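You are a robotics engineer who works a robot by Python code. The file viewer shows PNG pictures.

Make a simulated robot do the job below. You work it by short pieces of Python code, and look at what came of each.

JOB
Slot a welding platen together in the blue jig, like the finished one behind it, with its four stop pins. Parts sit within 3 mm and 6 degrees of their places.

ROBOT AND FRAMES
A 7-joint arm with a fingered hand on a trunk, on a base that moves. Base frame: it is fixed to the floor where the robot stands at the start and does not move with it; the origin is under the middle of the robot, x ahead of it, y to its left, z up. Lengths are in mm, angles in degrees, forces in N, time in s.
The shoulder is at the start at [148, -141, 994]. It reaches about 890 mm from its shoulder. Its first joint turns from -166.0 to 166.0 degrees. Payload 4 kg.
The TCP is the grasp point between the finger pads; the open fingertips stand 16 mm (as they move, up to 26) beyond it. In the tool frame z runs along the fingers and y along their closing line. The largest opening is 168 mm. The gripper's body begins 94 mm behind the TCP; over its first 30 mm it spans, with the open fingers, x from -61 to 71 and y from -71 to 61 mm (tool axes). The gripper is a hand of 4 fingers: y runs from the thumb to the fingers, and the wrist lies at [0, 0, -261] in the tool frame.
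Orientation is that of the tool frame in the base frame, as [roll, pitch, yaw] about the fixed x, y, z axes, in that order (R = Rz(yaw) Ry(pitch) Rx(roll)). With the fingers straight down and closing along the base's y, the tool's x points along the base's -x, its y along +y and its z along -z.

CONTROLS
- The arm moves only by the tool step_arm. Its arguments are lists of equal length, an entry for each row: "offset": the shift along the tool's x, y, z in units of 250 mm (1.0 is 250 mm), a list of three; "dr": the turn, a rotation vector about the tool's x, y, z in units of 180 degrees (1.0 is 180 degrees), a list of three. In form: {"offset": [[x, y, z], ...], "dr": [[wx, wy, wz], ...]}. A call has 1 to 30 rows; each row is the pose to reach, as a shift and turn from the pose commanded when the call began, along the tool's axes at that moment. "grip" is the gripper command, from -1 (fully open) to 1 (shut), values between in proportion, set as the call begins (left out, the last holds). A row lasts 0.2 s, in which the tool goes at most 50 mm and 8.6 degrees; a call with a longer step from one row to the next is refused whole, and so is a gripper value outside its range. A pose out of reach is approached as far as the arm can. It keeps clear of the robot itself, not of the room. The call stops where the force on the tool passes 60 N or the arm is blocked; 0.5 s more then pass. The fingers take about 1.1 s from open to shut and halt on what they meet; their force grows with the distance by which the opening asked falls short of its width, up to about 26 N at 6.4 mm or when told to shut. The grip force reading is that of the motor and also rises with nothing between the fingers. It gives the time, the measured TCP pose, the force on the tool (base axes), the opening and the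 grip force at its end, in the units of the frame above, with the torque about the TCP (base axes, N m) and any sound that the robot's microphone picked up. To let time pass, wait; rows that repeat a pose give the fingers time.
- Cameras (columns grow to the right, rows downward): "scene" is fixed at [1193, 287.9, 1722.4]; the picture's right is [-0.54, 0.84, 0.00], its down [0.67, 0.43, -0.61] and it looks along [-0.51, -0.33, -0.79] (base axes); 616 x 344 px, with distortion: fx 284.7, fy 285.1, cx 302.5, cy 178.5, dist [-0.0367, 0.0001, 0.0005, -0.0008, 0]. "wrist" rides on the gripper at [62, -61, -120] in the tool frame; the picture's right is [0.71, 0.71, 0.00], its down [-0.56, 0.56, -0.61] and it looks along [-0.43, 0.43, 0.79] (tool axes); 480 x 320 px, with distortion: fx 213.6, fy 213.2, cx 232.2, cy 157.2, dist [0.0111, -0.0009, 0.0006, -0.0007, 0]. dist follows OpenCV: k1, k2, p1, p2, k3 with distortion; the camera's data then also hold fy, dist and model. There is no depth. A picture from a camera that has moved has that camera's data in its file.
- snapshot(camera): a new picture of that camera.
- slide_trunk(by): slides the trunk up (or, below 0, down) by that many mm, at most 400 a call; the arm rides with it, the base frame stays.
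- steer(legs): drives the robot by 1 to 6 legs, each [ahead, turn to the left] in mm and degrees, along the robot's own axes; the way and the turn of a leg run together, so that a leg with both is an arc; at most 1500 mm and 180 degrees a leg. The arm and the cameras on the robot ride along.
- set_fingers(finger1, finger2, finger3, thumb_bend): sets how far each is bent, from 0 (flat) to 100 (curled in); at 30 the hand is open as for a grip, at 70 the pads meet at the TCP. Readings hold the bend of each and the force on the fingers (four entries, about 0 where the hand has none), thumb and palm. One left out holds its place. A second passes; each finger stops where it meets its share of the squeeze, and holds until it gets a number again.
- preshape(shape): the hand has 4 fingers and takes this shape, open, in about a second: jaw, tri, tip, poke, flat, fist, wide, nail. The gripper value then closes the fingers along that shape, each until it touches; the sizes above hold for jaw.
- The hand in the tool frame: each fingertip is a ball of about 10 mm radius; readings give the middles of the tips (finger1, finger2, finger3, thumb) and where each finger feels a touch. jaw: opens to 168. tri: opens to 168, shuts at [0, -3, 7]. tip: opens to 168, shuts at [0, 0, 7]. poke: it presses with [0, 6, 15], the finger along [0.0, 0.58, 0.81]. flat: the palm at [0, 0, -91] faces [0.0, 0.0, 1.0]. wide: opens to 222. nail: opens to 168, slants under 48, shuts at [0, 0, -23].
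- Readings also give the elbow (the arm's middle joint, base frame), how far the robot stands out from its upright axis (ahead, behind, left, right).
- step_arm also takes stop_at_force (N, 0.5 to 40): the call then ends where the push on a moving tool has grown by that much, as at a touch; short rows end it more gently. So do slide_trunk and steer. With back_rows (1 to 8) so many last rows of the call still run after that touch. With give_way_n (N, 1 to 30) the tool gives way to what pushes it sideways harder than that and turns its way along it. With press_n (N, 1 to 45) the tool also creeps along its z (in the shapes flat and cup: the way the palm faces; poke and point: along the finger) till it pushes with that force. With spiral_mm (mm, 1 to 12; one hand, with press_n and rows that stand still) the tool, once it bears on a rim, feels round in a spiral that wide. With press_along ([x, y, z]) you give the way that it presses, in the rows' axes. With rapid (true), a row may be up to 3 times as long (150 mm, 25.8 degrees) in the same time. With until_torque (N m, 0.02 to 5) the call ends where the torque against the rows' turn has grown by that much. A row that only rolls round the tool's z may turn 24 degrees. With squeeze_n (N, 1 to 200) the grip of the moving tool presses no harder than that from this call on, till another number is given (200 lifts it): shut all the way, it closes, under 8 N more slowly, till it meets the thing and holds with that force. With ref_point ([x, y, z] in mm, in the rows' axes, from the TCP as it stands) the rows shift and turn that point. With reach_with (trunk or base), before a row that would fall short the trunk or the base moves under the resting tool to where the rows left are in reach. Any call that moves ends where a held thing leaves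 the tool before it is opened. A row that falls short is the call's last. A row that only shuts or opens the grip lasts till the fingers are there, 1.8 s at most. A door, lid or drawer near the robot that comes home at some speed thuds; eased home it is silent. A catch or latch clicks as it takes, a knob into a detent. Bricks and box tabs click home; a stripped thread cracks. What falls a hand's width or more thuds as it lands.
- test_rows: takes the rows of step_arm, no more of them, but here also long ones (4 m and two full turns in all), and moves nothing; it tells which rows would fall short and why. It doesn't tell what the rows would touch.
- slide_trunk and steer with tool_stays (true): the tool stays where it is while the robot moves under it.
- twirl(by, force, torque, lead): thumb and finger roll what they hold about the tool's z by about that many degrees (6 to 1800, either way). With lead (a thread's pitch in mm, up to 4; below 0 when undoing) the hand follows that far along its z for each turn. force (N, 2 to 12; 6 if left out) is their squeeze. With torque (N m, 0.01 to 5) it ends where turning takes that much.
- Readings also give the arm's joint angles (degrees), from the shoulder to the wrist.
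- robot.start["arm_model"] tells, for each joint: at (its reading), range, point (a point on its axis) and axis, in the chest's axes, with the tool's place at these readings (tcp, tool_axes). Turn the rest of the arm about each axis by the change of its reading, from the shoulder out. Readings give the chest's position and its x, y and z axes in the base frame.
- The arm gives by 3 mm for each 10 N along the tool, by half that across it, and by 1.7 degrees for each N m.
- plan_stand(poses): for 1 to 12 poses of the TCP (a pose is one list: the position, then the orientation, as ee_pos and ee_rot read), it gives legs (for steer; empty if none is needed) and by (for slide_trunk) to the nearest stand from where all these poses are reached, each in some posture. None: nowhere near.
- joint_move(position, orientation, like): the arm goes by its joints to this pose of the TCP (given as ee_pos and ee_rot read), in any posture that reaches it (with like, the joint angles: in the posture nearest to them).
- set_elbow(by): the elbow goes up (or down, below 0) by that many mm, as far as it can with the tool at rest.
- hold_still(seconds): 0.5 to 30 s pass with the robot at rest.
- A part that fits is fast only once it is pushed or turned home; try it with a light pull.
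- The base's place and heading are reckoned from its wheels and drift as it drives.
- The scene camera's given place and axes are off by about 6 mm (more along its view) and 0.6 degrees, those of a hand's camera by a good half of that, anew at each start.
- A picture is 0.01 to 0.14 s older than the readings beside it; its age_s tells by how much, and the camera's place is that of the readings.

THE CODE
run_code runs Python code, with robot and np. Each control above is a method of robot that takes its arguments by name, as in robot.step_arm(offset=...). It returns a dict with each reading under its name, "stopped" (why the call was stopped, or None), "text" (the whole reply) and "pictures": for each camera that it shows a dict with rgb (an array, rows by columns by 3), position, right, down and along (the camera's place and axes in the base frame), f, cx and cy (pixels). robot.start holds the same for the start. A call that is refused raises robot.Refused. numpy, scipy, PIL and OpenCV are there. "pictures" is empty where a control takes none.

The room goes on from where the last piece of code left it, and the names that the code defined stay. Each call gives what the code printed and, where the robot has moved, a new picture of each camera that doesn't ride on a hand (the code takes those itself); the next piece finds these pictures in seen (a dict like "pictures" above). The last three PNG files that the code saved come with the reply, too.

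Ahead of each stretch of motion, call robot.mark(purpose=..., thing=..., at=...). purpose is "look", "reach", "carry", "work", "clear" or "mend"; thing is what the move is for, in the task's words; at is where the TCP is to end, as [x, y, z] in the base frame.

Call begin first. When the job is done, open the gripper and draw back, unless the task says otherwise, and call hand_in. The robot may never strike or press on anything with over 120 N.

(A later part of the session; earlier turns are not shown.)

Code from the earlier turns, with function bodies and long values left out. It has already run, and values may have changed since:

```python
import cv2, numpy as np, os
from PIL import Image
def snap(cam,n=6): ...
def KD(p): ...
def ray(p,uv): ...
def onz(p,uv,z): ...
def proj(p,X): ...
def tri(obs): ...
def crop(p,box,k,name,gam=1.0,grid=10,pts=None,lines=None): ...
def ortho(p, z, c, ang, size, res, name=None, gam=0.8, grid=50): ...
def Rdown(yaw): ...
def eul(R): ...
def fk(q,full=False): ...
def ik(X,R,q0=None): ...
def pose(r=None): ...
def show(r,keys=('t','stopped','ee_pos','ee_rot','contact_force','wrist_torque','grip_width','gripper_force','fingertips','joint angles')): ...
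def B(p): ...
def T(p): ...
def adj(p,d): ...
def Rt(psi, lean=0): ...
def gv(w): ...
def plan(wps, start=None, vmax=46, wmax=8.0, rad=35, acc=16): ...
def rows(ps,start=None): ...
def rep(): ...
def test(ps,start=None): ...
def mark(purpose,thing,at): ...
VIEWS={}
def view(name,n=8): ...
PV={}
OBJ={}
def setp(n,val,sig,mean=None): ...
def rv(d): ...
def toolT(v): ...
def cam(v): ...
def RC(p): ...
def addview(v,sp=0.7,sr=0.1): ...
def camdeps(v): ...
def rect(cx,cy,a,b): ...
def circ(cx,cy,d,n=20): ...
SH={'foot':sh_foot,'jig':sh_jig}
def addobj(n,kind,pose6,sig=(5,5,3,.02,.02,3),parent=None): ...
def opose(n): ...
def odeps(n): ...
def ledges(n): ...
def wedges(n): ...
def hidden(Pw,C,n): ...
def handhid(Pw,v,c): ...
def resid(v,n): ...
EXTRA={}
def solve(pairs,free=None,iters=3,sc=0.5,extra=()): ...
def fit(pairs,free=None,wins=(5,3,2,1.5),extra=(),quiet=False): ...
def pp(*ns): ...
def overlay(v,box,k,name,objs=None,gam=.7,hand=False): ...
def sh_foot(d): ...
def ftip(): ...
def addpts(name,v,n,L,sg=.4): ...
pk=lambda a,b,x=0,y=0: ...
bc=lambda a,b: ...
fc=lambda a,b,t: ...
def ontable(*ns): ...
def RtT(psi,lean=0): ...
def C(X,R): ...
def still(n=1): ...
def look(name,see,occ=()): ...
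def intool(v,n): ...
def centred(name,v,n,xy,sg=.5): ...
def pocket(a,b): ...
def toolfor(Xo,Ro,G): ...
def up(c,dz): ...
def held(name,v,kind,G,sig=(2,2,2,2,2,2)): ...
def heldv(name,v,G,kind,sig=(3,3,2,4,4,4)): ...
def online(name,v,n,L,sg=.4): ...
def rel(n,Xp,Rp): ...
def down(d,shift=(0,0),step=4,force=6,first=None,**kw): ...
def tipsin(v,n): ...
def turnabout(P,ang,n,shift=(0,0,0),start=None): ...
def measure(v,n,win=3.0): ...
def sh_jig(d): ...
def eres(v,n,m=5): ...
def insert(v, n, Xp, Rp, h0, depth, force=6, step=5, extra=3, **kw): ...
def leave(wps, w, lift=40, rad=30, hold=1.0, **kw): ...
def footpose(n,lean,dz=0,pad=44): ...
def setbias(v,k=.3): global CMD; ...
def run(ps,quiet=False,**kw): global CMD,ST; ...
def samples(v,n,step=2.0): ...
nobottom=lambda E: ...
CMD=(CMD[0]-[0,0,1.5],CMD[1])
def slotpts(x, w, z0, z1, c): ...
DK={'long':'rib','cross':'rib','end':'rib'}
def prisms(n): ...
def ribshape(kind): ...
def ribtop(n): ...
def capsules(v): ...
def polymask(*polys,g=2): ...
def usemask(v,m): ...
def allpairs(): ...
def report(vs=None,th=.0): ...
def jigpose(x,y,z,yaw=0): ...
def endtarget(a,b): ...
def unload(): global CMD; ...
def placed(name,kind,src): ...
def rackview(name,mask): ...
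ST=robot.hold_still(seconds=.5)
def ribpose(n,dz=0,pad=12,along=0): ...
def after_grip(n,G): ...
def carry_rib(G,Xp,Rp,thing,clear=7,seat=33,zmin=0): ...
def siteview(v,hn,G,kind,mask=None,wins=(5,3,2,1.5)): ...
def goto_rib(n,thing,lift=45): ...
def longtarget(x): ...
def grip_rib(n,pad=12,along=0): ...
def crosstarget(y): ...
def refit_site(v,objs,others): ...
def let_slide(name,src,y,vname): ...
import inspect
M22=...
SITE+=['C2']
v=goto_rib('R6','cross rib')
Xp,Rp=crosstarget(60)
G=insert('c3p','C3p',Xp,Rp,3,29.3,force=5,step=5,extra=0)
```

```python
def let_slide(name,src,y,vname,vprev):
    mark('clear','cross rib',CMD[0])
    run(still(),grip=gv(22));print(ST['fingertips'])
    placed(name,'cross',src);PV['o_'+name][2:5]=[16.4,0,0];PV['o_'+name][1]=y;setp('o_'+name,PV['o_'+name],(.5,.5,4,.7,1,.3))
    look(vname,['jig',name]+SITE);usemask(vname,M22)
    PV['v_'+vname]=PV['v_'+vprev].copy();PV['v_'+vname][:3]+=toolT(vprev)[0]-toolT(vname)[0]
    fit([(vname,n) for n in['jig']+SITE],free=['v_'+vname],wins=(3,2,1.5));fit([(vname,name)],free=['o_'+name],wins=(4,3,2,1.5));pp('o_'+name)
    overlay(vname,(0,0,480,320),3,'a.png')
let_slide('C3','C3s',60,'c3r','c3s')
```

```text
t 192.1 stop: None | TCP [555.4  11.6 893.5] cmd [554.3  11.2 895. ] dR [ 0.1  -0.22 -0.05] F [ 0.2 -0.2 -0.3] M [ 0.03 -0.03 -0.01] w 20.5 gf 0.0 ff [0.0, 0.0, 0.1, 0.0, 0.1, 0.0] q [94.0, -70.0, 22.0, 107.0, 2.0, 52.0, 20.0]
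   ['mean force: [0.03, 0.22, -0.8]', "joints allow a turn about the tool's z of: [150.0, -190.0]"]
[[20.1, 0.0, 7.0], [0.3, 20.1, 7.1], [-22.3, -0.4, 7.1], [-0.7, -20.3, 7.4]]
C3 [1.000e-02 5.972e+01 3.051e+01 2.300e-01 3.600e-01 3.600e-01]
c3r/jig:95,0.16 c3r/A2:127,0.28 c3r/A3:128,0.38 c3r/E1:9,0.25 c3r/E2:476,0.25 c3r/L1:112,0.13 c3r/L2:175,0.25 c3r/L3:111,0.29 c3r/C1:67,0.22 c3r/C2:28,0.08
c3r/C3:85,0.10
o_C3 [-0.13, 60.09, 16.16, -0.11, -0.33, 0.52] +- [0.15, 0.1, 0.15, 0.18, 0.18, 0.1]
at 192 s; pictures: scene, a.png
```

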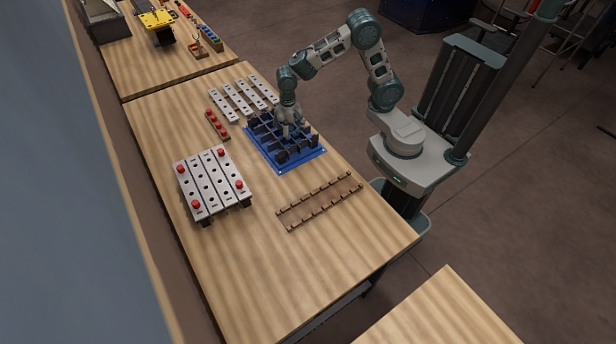

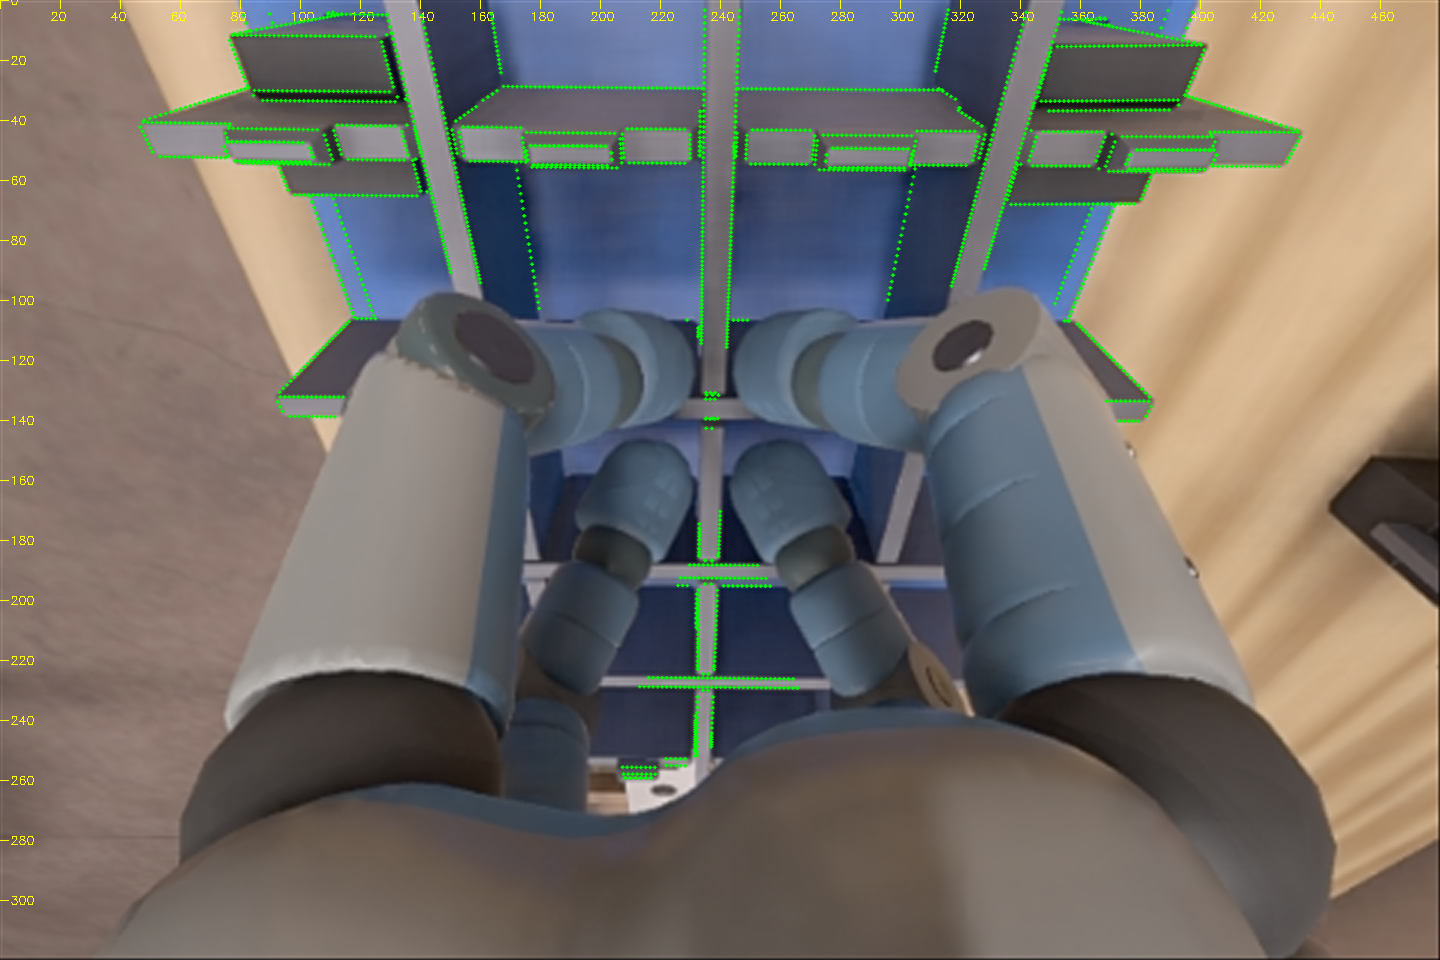

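```python
SITE+=['C3']
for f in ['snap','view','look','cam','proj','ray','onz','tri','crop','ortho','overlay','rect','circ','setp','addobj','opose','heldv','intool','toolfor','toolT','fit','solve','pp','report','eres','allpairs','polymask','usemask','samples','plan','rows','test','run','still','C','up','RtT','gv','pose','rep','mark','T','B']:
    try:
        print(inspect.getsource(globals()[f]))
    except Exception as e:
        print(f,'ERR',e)
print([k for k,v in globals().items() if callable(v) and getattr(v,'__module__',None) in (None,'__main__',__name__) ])
```

```text
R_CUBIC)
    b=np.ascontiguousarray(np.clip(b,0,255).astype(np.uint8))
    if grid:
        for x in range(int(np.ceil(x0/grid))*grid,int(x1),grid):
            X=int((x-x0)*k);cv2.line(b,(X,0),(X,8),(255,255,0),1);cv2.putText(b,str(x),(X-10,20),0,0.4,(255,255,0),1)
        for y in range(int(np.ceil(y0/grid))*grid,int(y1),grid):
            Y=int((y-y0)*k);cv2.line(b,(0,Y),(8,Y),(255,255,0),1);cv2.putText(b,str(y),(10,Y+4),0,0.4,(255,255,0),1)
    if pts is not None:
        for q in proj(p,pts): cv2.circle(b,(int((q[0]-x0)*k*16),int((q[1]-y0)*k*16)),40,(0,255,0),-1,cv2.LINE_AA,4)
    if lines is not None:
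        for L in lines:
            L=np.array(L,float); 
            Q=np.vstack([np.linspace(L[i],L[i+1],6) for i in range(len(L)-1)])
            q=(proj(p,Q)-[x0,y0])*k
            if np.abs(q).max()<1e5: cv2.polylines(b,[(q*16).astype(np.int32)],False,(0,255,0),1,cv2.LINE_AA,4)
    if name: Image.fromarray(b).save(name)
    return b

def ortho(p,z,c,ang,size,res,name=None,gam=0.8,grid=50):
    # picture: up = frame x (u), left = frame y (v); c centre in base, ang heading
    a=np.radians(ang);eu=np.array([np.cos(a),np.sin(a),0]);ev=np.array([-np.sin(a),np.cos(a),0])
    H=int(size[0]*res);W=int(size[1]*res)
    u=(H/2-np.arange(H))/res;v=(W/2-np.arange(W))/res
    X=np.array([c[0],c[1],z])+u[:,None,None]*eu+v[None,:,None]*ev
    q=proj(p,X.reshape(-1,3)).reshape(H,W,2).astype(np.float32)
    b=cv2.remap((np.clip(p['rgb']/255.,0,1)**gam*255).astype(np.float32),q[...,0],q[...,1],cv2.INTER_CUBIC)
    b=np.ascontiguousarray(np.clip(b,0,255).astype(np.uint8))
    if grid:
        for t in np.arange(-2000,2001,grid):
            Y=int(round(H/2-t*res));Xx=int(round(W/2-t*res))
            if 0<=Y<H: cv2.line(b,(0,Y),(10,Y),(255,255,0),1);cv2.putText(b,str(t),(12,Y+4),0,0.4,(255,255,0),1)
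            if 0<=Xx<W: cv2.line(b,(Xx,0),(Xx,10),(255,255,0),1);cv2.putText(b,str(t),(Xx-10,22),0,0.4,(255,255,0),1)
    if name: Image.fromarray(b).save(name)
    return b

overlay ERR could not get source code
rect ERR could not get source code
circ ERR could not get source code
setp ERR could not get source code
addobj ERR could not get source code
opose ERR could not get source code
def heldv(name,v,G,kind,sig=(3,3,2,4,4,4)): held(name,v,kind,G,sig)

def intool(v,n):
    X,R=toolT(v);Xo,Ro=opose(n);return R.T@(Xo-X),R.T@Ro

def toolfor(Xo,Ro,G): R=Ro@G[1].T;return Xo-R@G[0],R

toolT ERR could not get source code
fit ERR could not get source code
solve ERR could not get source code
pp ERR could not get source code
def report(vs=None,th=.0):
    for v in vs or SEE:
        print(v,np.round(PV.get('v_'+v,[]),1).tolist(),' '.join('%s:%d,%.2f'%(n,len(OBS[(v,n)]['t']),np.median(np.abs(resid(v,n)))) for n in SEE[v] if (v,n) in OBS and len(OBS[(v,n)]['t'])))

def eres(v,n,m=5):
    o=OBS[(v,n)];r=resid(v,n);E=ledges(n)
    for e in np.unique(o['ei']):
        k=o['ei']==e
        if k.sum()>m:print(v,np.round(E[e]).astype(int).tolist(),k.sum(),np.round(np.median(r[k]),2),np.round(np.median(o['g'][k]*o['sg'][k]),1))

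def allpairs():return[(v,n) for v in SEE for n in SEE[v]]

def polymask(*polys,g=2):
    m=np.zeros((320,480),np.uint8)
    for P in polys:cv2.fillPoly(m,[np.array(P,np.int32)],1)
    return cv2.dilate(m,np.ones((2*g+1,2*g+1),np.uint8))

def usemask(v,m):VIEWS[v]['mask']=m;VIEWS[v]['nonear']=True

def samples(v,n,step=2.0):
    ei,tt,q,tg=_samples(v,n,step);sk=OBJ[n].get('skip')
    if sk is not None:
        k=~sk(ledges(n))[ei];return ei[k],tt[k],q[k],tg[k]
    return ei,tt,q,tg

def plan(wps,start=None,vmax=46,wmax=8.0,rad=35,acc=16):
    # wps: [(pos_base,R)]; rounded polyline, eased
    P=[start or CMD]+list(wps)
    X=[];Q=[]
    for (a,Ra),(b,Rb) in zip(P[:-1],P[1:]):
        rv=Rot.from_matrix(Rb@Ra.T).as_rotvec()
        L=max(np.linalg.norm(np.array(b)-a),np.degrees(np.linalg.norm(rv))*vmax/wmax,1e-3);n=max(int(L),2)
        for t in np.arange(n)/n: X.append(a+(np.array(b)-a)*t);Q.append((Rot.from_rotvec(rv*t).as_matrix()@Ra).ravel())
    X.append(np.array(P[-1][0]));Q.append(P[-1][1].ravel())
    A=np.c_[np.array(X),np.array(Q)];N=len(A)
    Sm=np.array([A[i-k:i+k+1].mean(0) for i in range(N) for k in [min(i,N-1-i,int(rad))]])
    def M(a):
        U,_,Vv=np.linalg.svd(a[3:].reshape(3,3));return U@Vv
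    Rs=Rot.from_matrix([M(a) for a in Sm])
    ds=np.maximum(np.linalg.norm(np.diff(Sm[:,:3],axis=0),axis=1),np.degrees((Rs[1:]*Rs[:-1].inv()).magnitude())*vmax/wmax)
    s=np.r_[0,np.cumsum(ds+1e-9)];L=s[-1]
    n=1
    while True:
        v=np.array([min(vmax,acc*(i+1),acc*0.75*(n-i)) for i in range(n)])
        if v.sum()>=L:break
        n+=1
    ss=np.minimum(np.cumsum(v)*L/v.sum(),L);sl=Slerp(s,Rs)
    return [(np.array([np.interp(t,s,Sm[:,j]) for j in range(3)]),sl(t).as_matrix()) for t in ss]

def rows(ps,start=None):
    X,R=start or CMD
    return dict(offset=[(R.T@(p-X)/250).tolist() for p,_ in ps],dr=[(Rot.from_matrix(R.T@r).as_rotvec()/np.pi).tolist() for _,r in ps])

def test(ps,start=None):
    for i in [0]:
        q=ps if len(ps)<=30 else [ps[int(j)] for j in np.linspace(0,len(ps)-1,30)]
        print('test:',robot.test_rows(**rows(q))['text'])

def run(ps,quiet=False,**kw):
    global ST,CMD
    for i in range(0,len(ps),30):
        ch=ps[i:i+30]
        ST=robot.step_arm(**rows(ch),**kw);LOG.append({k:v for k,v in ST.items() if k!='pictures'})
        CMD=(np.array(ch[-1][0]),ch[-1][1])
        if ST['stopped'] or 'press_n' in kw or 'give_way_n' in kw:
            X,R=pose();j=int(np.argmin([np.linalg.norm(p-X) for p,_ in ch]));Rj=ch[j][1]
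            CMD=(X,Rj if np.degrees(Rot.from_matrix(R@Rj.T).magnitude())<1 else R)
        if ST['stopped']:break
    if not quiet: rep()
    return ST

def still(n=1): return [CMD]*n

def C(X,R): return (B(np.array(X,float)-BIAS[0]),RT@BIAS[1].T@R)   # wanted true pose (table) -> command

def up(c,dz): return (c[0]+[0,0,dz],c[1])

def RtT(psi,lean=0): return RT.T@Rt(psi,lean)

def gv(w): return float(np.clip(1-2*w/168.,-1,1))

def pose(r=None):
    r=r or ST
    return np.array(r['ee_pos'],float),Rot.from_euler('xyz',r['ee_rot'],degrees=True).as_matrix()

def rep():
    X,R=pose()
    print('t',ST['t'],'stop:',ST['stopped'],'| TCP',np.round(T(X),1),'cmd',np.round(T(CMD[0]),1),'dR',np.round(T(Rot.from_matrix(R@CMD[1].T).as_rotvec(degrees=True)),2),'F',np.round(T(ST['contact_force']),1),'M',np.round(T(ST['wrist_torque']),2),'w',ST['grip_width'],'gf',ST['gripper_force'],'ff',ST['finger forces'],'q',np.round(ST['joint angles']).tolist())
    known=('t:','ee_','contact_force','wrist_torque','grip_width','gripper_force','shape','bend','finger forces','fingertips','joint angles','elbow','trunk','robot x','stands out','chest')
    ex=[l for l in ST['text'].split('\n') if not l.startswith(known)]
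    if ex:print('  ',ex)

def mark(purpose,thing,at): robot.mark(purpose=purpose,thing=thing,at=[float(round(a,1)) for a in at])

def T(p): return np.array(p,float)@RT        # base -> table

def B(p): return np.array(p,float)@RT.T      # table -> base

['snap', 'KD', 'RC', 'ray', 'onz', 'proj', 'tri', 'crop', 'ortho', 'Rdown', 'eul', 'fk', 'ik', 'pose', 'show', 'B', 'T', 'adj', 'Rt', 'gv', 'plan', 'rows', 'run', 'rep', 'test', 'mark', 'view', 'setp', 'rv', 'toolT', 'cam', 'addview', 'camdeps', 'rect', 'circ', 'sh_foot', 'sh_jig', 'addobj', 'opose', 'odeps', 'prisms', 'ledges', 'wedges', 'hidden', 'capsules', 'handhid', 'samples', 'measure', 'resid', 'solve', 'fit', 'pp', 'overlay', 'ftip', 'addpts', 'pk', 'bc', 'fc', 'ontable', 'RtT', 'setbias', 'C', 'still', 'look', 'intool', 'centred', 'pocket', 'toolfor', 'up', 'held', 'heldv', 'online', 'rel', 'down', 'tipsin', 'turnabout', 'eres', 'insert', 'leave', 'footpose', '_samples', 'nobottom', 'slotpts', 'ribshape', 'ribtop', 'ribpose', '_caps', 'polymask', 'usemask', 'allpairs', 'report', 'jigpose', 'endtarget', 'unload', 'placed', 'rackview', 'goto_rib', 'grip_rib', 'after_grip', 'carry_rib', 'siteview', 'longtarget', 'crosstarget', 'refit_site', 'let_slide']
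at 192 s; pictures: none, as the robot has not moved
```

```python
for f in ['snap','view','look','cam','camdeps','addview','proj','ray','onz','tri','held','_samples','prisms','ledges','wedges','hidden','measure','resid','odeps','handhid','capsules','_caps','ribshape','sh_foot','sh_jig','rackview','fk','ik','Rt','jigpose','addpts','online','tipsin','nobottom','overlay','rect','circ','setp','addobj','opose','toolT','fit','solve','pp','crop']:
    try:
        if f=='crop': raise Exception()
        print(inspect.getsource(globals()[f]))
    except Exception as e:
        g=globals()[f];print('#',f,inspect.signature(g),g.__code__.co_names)
```

```text
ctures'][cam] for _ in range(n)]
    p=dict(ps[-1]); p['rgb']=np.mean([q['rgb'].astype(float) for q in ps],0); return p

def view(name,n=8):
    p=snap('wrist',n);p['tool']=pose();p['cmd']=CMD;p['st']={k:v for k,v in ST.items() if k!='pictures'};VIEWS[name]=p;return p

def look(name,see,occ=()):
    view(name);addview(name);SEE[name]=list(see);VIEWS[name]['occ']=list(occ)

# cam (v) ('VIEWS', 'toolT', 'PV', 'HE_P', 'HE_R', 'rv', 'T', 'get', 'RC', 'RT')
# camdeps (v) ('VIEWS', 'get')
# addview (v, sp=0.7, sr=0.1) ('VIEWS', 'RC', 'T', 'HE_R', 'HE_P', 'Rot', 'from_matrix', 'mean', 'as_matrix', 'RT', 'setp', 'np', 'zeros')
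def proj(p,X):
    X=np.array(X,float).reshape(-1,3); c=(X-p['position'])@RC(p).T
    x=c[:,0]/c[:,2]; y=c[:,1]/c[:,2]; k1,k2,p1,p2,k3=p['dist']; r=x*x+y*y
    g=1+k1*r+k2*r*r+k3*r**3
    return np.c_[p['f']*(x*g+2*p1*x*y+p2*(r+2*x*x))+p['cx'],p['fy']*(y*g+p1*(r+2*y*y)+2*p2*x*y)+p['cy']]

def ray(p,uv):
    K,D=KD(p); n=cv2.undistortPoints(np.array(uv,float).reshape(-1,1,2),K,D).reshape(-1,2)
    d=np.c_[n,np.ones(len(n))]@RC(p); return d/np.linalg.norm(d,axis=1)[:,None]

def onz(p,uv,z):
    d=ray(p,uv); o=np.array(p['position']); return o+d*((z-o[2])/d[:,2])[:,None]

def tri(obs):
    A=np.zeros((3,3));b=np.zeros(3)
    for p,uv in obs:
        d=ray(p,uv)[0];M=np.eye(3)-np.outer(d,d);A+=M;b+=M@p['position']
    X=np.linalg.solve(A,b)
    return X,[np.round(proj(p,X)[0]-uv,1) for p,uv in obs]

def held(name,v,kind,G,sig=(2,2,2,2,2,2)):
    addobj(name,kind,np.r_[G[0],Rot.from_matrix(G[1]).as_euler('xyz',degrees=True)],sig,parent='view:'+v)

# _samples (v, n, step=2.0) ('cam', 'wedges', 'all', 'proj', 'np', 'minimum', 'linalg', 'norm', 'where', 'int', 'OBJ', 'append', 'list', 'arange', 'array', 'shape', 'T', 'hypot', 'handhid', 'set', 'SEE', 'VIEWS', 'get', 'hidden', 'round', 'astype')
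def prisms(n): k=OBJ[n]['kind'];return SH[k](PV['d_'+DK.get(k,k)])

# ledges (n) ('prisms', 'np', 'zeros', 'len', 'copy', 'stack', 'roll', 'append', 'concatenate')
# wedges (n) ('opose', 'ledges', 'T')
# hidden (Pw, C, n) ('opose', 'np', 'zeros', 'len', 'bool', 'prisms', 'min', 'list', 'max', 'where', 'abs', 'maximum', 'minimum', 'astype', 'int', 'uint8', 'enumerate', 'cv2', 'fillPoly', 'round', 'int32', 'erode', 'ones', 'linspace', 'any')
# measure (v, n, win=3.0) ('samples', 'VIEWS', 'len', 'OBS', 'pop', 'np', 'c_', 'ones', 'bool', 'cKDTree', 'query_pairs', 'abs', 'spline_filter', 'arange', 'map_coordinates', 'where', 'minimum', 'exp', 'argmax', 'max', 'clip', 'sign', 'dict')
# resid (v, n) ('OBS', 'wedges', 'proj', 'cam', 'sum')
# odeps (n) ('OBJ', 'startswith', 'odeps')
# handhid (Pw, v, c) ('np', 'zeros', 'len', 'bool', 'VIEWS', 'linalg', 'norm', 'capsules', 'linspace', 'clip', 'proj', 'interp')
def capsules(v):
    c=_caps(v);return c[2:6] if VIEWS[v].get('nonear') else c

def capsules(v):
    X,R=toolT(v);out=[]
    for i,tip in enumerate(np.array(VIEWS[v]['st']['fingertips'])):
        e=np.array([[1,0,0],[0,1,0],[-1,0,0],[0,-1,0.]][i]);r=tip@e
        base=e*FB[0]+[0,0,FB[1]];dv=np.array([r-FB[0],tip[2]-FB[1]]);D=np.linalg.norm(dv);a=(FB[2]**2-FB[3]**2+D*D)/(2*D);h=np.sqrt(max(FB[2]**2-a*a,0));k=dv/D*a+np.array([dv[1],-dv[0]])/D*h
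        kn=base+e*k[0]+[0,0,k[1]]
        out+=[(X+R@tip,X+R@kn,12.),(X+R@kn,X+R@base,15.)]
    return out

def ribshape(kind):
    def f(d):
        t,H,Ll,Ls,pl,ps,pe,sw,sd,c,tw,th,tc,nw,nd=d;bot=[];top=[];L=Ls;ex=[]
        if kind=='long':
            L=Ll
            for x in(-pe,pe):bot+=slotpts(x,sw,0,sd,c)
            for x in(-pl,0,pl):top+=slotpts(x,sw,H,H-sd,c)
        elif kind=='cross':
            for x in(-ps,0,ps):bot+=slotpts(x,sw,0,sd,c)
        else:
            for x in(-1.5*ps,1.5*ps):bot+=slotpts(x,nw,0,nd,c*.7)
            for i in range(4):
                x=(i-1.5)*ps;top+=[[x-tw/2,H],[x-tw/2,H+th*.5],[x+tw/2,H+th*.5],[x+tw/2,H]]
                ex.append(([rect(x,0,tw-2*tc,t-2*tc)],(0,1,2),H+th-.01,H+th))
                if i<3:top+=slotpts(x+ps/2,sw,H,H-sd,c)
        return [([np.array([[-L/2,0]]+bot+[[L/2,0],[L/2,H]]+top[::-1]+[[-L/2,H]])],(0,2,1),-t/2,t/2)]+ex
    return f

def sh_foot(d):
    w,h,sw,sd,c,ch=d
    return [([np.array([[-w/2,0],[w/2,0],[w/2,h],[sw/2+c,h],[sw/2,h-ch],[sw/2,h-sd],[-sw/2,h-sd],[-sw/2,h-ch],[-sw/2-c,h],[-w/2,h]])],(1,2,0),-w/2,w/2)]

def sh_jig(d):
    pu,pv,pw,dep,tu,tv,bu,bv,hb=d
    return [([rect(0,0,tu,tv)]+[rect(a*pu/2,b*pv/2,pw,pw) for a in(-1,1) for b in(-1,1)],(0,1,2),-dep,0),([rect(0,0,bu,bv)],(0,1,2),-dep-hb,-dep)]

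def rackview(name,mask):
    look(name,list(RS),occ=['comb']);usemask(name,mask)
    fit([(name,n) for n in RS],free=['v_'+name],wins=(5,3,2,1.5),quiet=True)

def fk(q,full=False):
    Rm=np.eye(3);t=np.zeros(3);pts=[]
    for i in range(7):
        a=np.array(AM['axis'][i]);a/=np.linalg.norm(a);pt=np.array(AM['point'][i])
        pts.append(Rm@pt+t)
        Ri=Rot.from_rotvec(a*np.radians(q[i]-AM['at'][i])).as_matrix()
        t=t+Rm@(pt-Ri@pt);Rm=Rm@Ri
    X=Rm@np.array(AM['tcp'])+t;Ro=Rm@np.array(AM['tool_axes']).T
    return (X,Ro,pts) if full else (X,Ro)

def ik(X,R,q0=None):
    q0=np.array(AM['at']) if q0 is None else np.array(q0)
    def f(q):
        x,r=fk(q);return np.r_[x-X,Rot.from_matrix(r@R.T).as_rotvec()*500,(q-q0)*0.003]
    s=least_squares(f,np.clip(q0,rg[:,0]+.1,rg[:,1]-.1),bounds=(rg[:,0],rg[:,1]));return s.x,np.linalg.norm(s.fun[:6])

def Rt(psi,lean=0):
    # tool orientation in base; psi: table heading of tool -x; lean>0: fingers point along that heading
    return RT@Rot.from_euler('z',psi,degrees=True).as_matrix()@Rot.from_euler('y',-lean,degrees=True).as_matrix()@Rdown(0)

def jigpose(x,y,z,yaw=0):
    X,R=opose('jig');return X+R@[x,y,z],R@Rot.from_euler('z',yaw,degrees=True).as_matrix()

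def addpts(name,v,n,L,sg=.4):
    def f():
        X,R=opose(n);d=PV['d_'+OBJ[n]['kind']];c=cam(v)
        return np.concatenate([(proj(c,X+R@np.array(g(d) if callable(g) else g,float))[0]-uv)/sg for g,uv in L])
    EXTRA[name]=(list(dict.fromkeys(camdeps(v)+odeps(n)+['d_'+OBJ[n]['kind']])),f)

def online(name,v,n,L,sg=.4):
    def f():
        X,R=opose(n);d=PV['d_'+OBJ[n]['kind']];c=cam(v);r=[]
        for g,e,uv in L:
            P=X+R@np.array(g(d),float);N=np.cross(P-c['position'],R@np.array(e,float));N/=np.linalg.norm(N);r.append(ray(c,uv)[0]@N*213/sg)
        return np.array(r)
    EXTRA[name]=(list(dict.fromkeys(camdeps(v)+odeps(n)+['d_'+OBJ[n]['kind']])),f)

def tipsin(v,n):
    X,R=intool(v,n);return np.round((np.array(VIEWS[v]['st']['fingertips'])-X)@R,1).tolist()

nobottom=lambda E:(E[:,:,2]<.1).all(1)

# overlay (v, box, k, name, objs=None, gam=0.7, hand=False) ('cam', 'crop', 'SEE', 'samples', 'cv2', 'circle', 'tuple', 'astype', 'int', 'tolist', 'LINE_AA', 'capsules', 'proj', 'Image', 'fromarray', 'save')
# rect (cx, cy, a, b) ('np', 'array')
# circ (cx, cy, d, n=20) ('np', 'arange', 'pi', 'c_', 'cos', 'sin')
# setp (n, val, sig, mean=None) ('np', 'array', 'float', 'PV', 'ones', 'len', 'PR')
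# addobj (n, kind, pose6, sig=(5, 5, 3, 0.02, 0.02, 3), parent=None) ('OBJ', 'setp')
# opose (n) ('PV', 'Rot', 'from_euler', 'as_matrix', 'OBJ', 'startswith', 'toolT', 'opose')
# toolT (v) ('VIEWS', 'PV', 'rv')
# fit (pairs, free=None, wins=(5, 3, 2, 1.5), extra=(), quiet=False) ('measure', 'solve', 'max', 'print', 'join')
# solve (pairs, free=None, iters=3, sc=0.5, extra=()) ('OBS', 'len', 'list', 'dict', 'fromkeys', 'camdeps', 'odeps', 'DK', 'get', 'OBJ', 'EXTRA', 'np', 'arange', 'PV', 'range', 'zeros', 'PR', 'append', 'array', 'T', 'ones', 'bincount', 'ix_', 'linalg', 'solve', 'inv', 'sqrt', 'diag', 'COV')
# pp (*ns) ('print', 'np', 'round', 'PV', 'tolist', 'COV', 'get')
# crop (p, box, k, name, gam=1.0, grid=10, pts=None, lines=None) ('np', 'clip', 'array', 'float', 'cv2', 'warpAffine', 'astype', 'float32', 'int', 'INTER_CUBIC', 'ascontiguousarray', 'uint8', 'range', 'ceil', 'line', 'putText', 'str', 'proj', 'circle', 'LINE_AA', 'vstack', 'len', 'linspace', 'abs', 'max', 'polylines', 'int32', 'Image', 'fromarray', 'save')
at 192 s; pictures: none, as the robot has not moved
```

```python
print(list(VIEWS.keys()));print({k:v for k,v in OBJ.items() if k in('jig','A1','E1','C3','C3s','R6','comb')});print(SH.keys(),DK)
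for k in PV:
    if k.startswith('d_') or k in('he','o_jig') or k.startswith('v_s'):print(k,np.round(PV[k],2))
for n in SITE:print(n,np.round(PV['o_'+n],2))
print({k:(v if k not in('rgb','mask','p','g','img') else '..') for k,v in VIEWS['c3r'].items() if not isinstance(v,(dict,np.ndarray))}, VIEWS['c3r'].keys())
print(EXTRA.keys())
print(ST['text'])
```

```text
['w1', 'f1h', 's0', 'f1g', 'f1c', 'f1p', 'f1q', 'f1r', 'f1s', 'tmp', 'f1t', 'f1u', 'a1', 'f3h', 'f3g', 'f3p', 'f3s', 'f4h', 'f4g', 'f4p', 'f4s', 'f4t', 'f2h', 'f2g', 'f2p', 'f2s', 'r3h', 'r3g', 'r3c', 'e1p', 'e1s', 'r7h', 'r7g', 'r7c', 'e2p', 'e2s', 'r5h', 'r5g', 'r5c', 'l1p', 'l1s', 'r8h', 'r8g', 'r8c', 'l2p', 'l2s', 'r1h', 'r1g', 'r1c', 'l3p', 'l3s', 'r2h', 'r2g', 'r2c', 'c1p', 'c1s', 'c1r', 'r4h', 'r4g', 'r4c', 'c2p', 'c2s', 'c2r', 'r6h', 'r6g', 'r6c', 'c3p', 'c3s', 'c3r']
{'jig': {'kind': 'jig', 'parent': None}, 'A1': {'kind': 'foot', 'parent': 'jig', 'skip': <function <lambda> at 0x7fd0567323e0>}, 'R6': {'kind': 'cross', 'parent': None}, 'comb': {'kind': 'comb', 'parent': None}, 'E1': {'kind': 'end', 'parent': 'jig'}, 'C3s': {'kind': 'cross', 'parent': 'view:c3s'}, 'C3': {'kind': 'cross', 'parent': 'jig'}}
dict_keys(['foot', 'jig', 'long', 'cross', 'end', 'comb']) {'long': 'rib', 'cross': 'rib', 'end': 'rib'}
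he [-3.72 -3.09 -2.9  -0.14  0.2   0.08]
d_foot [29.82 53.3   6.98 20.01  2.03  1.48]
d_jig [161.94 239.87  31.43  13.88 219.56 299.34 248.94 339.55   3.21]
o_jig [ 5.5402e+02 -4.9240e+01  8.2097e+02 -2.0000e-02  1.0000e-02  7.0000e-02]
d_rib [  5.86  43.78 289.24 215.7   59.93  53.99 119.98   7.03  22.14   1.84
  17.92   7.6    1.33  31.7    6.11]
d_comb [43. 15. 18.]
A1 [ 8.0910e+01 -1.1991e+02 -1.1830e+01  4.0000e-02 -1.0000e-02 -8.6000e-01]
A2 [-8.1240e+01  1.2012e+02 -1.1260e+01 -1.0000e-02  0.0000e+00  2.1000e-01]
A3 [ 8.0770e+01  1.1946e+02 -1.1480e+01  4.0000e-02 -1.0000e-02  5.2000e-01]
A4 [-8.1510e+01 -1.2073e+02 -1.1620e+01  5.0000e-02  1.0000e-02  4.9000e-01]
E1 [-2.5000e-01 -1.2031e+02  1.6360e+01 -3.6000e-01  2.0000e-02  3.2000e-01]
E2 [ 1.1000e-01  1.2019e+02  1.6640e+01  2.4000e-01  2.0000e-02 -5.0000e-02]
L1 [54.36  0.62 16.31 -0.37 -0.13 89.93]
L2 [ 5.200e-01  3.000e-02  1.644e+01 -5.700e-01 -9.000e-02  8.992e+01]
L3 [-5.402e+01 -4.200e-01  1.625e+01 -6.000e-02  4.000e-02  8.987e+01]
C1 [ -0.09 -60.    16.43   0.    -0.13   0.46]
C2 [-0.03  0.02 16.24 -0.2  -0.08  0.45]
C3 [-0.13 60.09 16.16 -0.11 -0.33  0.52]
{'f': 213.6, 'cx': 232.2, 'cy': 157.2, 'fy': 213.2, 'model': 'radial', 'age_s': 0.038, 'tool': (array([ 513.6, -211.7,  893.5]), array([[ 0.92816766,  0.37152846, -0.02171172],
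       [ 0.37124058, -0.92839533, -0.01620304],
       [-0.02617695,  0.00697887, -0.99963296]])), 'cmd': (array([ 512.41378125, -211.65976248,  894.96400921]), array([[ 0.92775034,  0.37230205, -0.02589396],
       [ 0.37198474, -0.92809523, -0.01632767],
       [-0.03011088,  0.00551584, -0.99953135]])), 'nom': (array([554.77691325,  11.22074234, 893.11265311]), array([[ 0.70126779,  0.71274492, -0.01477042],
       [ 0.71237698, -0.70139684, -0.02369635],
       [-0.02724938,  0.00609538, -0.99961008]])), 'occ': [], 'nonear': True} dict_keys(['position', 'right', 'down', 'along', 'f', 'cx', 'cy', 'fy', 'dist', 'model', 'age_s', 'rgb', 'tool', 'cmd', 'st', 'nom', 'occ', 'mask', 'nonear', 'Y'])
dict_keys(['tips', 'p1', 'p2', 'p3', 'p4', 'p5', 'p6', 'tab', 'c1', 'p7', 'p8', 'p9', 'dep', 'q', 'q2', 'seat', 'c3', 'rz', 'c4'])
t: 192.1
ee_pos: [513.6, -211.7, 893.5]
ee_rot: [179.6, 1.5, 21.8]
contact_force: [0.1, -0.3, -0.3]
mean force: [0.03, 0.22, -0.8]
wrist_torque: [0.01, -0.04, -0.01]
grip_width: 20.5
gripper_force: 0.0
shape: jaw
bend: [65.0, 65.0, 65.0, 65.0]
finger forces: [0.0, 0.0, 0.1, 0.0, 0.1, 0.0]
fingertips: [[20.1, 0.0, 7.0], [0.3, 20.1, 7.1], [-22.3, -0.4, 7.1], [-0.7, -20.3, 7.4]]
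joint angles: [93.9, -70.4, 21.5, 107.0, 2.5, 51.7, 19.7]
elbow: [351.9, -28.2, 1303.1]
joints allow a turn about the tool's z of: [150.0, -190.0]
trunk travel left (down, up): [-558.0, 32.0]
robot x, y, heading: [288.0, 240.0, -23.1]
stands out: [449.0, 255.0, 267.0, 382.0]
chest position: [283.1, 239.6, 1073.4]
chest axes: [[0.9209, -0.3899, 0.0], [0.3899, 0.9209, 0.0001], [0.0, -0.0001, 1.0]]
at 192 s; pictures: none, as the robot has not moved
```

```python
def mont(items,name,cols=2,k=1.5,gam=.8):
    ims=[]
    for v in items:
        b=crop(cam(v),(0,0,480,320),k,None,gam=gam,grid=40);cv2.putText(b,v,(30,50),0,.8,(0,255,0),2);ims.append(b)
    while len(ims)%cols:ims.append(np.zeros_like(ims[0]))
    Image.fromarray(np.vstack([np.hstack(ims[i:i+cols]) for i in range(0,len(ims),cols)])).save(name)
mont(['f1q','a1','f4p','e1p','e1s','c1p'],'a.png')
mont(['l1p','l1s','l2p','l3p','l3s','f1p'],'b.png')
crop(cam('s0'),(160,60,300,240),7,'c.png',gam=.9,grid=10);
```

```text
at 192 s; pictures: a.png, b.png, c.png
```

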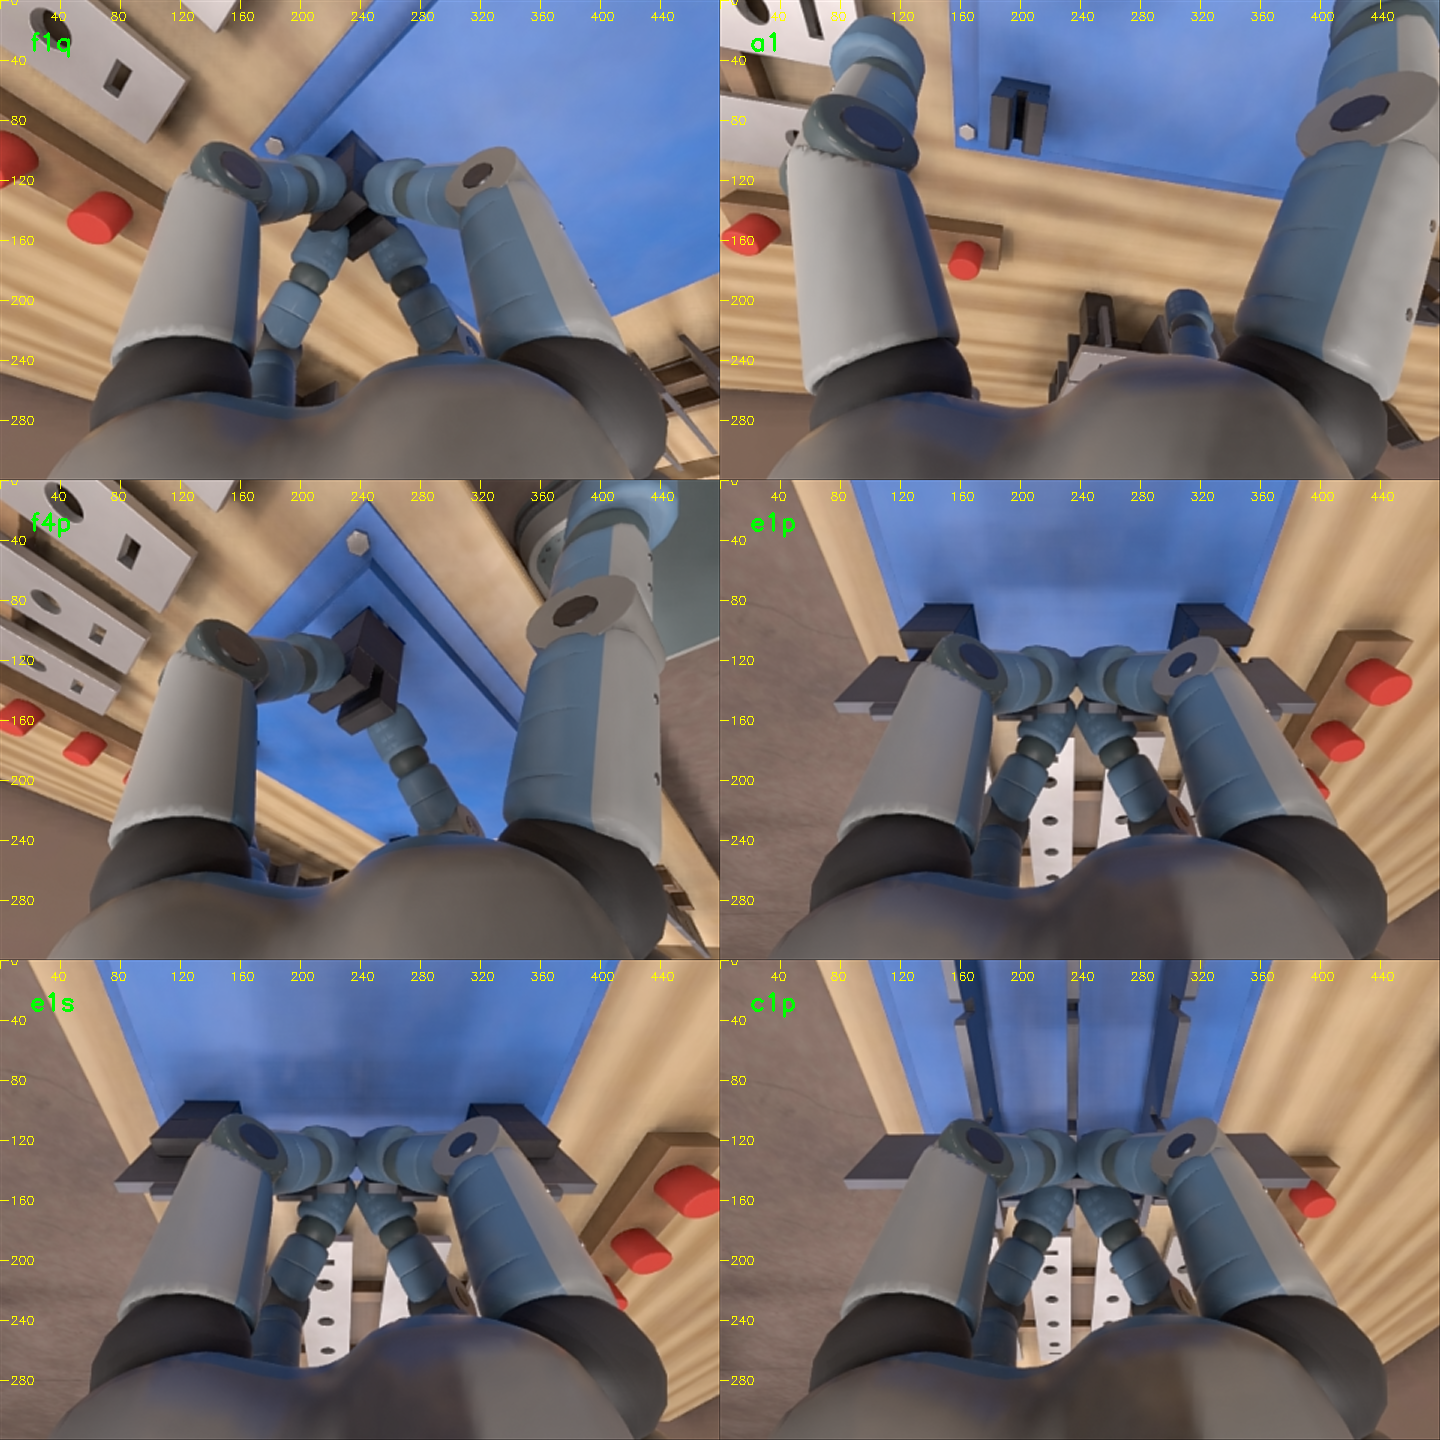

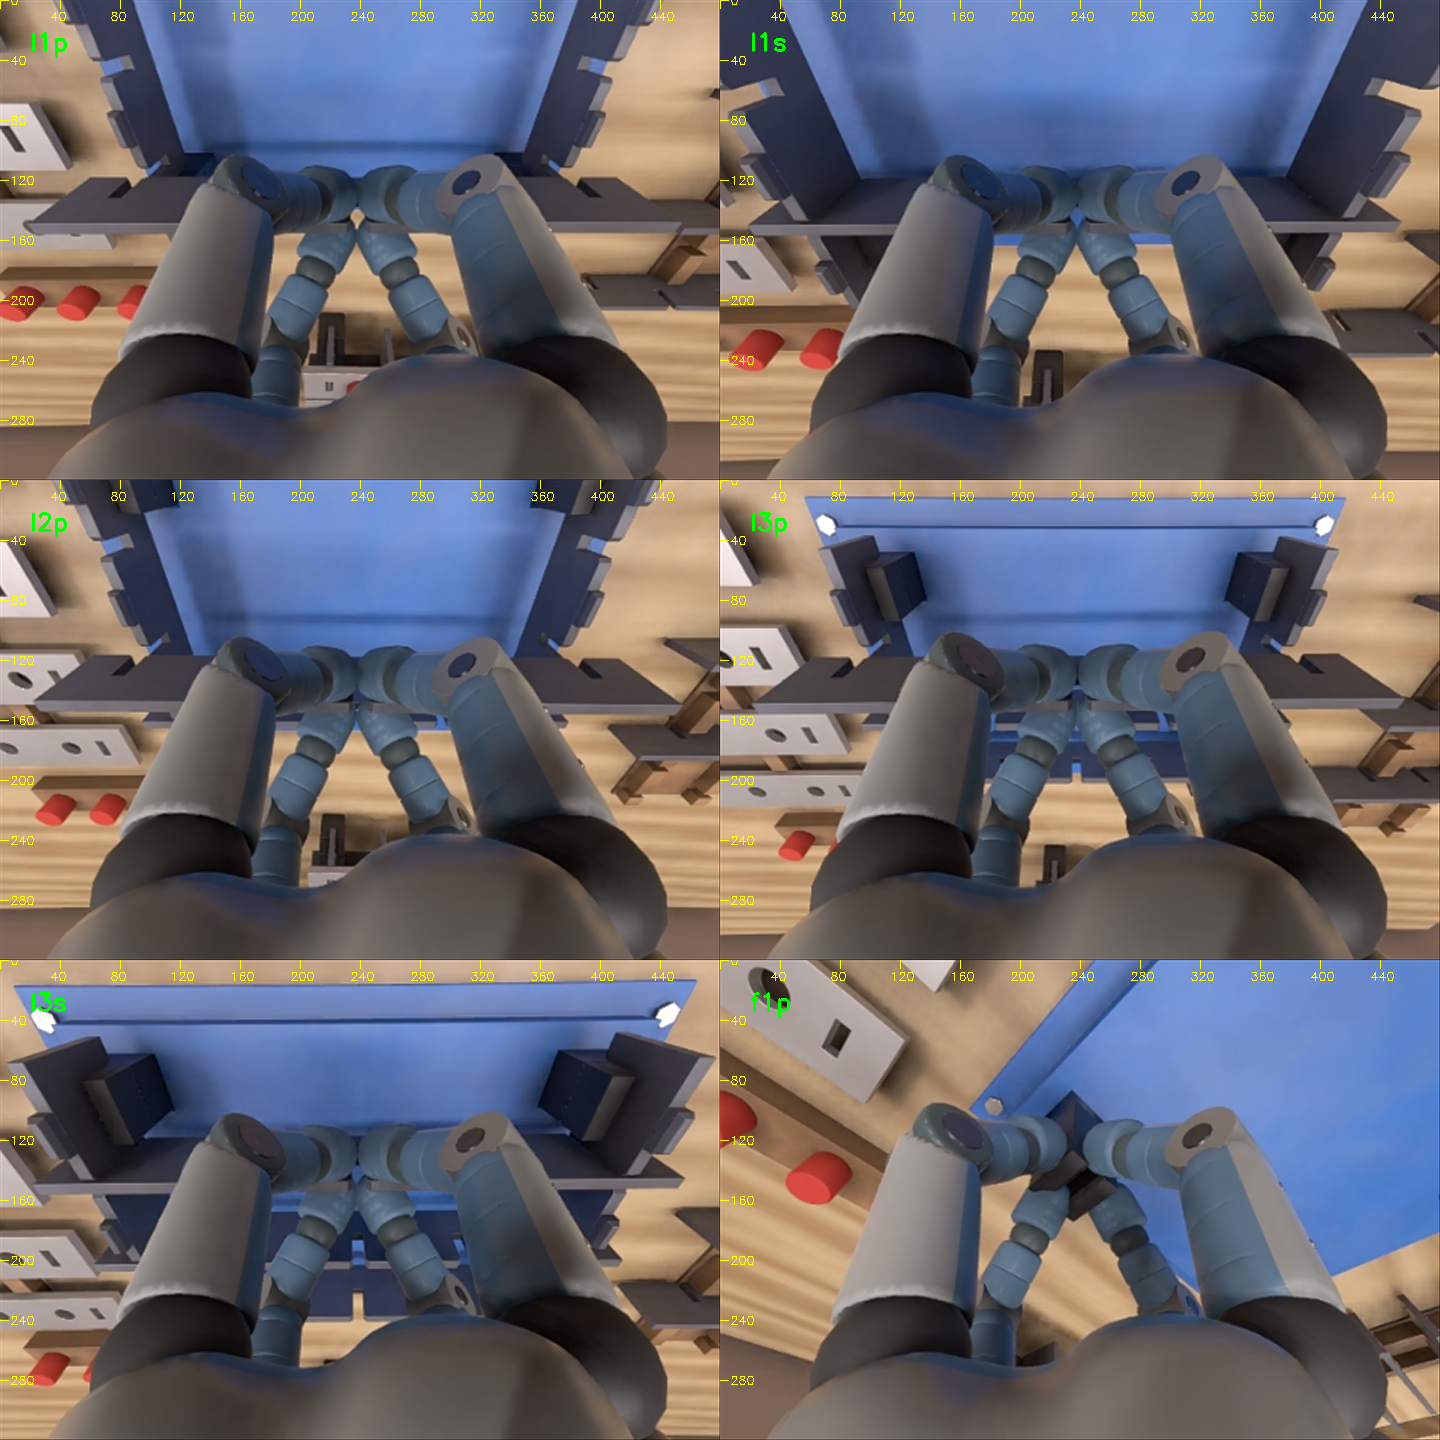

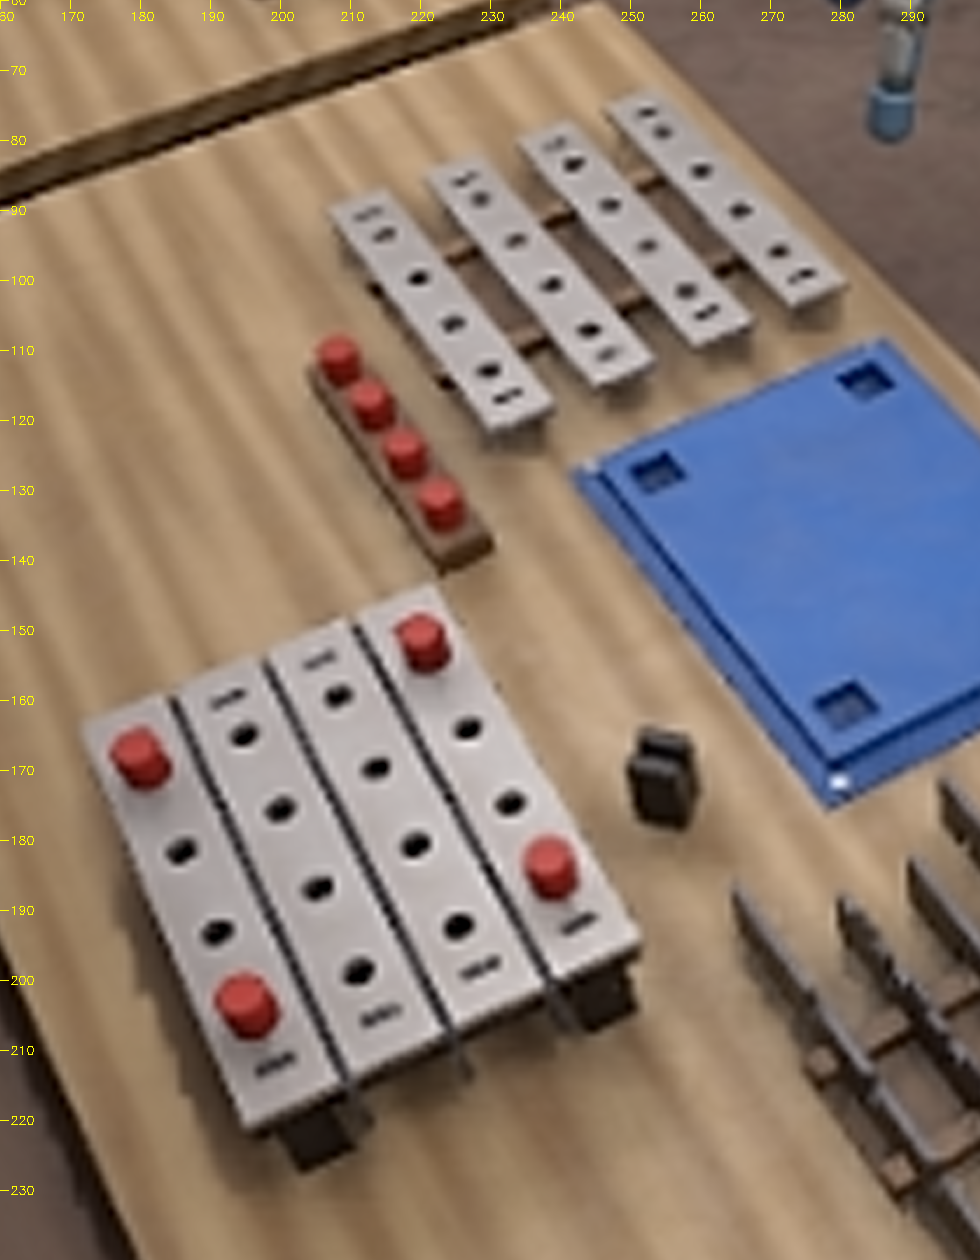

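```python
def mont2(items,name,cols=2,gam=.8):
    ims=[]
    for v,box,k in items:
        b=crop(cam(v),box,k,None,gam=gam,grid=10);cv2.putText(b,v,(40,60),0,.8,(0,255,0),2);ims.append(b)
    H=max(i.shape[0] for i in ims);W=max(i.shape[1] for i in ims)
    ims=[np.pad(i,((0,H-i.shape[0]),(0,W-i.shape[1]),(0,0))) for i in ims]
    while len(ims)%cols:ims.append(np.zeros_like(ims[0]))
    Image.fromarray(np.vstack([np.hstack(ims[i:i+cols]) for i in range(0,len(ims),cols)])).save(name)
mont2([('f1q',(0,0,170,180),4.5),('f4p',(0,0,170,200),4.5)],'a.png')
mont2([('l1p',(0,50,110,230),6),('l3p',(0,80,110,260),6)],'b.png')
for v in['f1q','f4p','l1p','l3p','e1p','a1']:print(v,np.round(cam(v)['position'],1))
```

```text
f1q [ 575.4 -231.7 1004.1]
f4p [ 384.7 -234.1  978.9]
l1p [ 524.1  -54.7 1049. ]
l3p [ 417.5  -56.3 1050.6]
e1p [ 545.5  -87.7 1029.1]
a1 [ 568.6 -152.9 1042.5]
at 192 s; pictures: a.png, b.png
```

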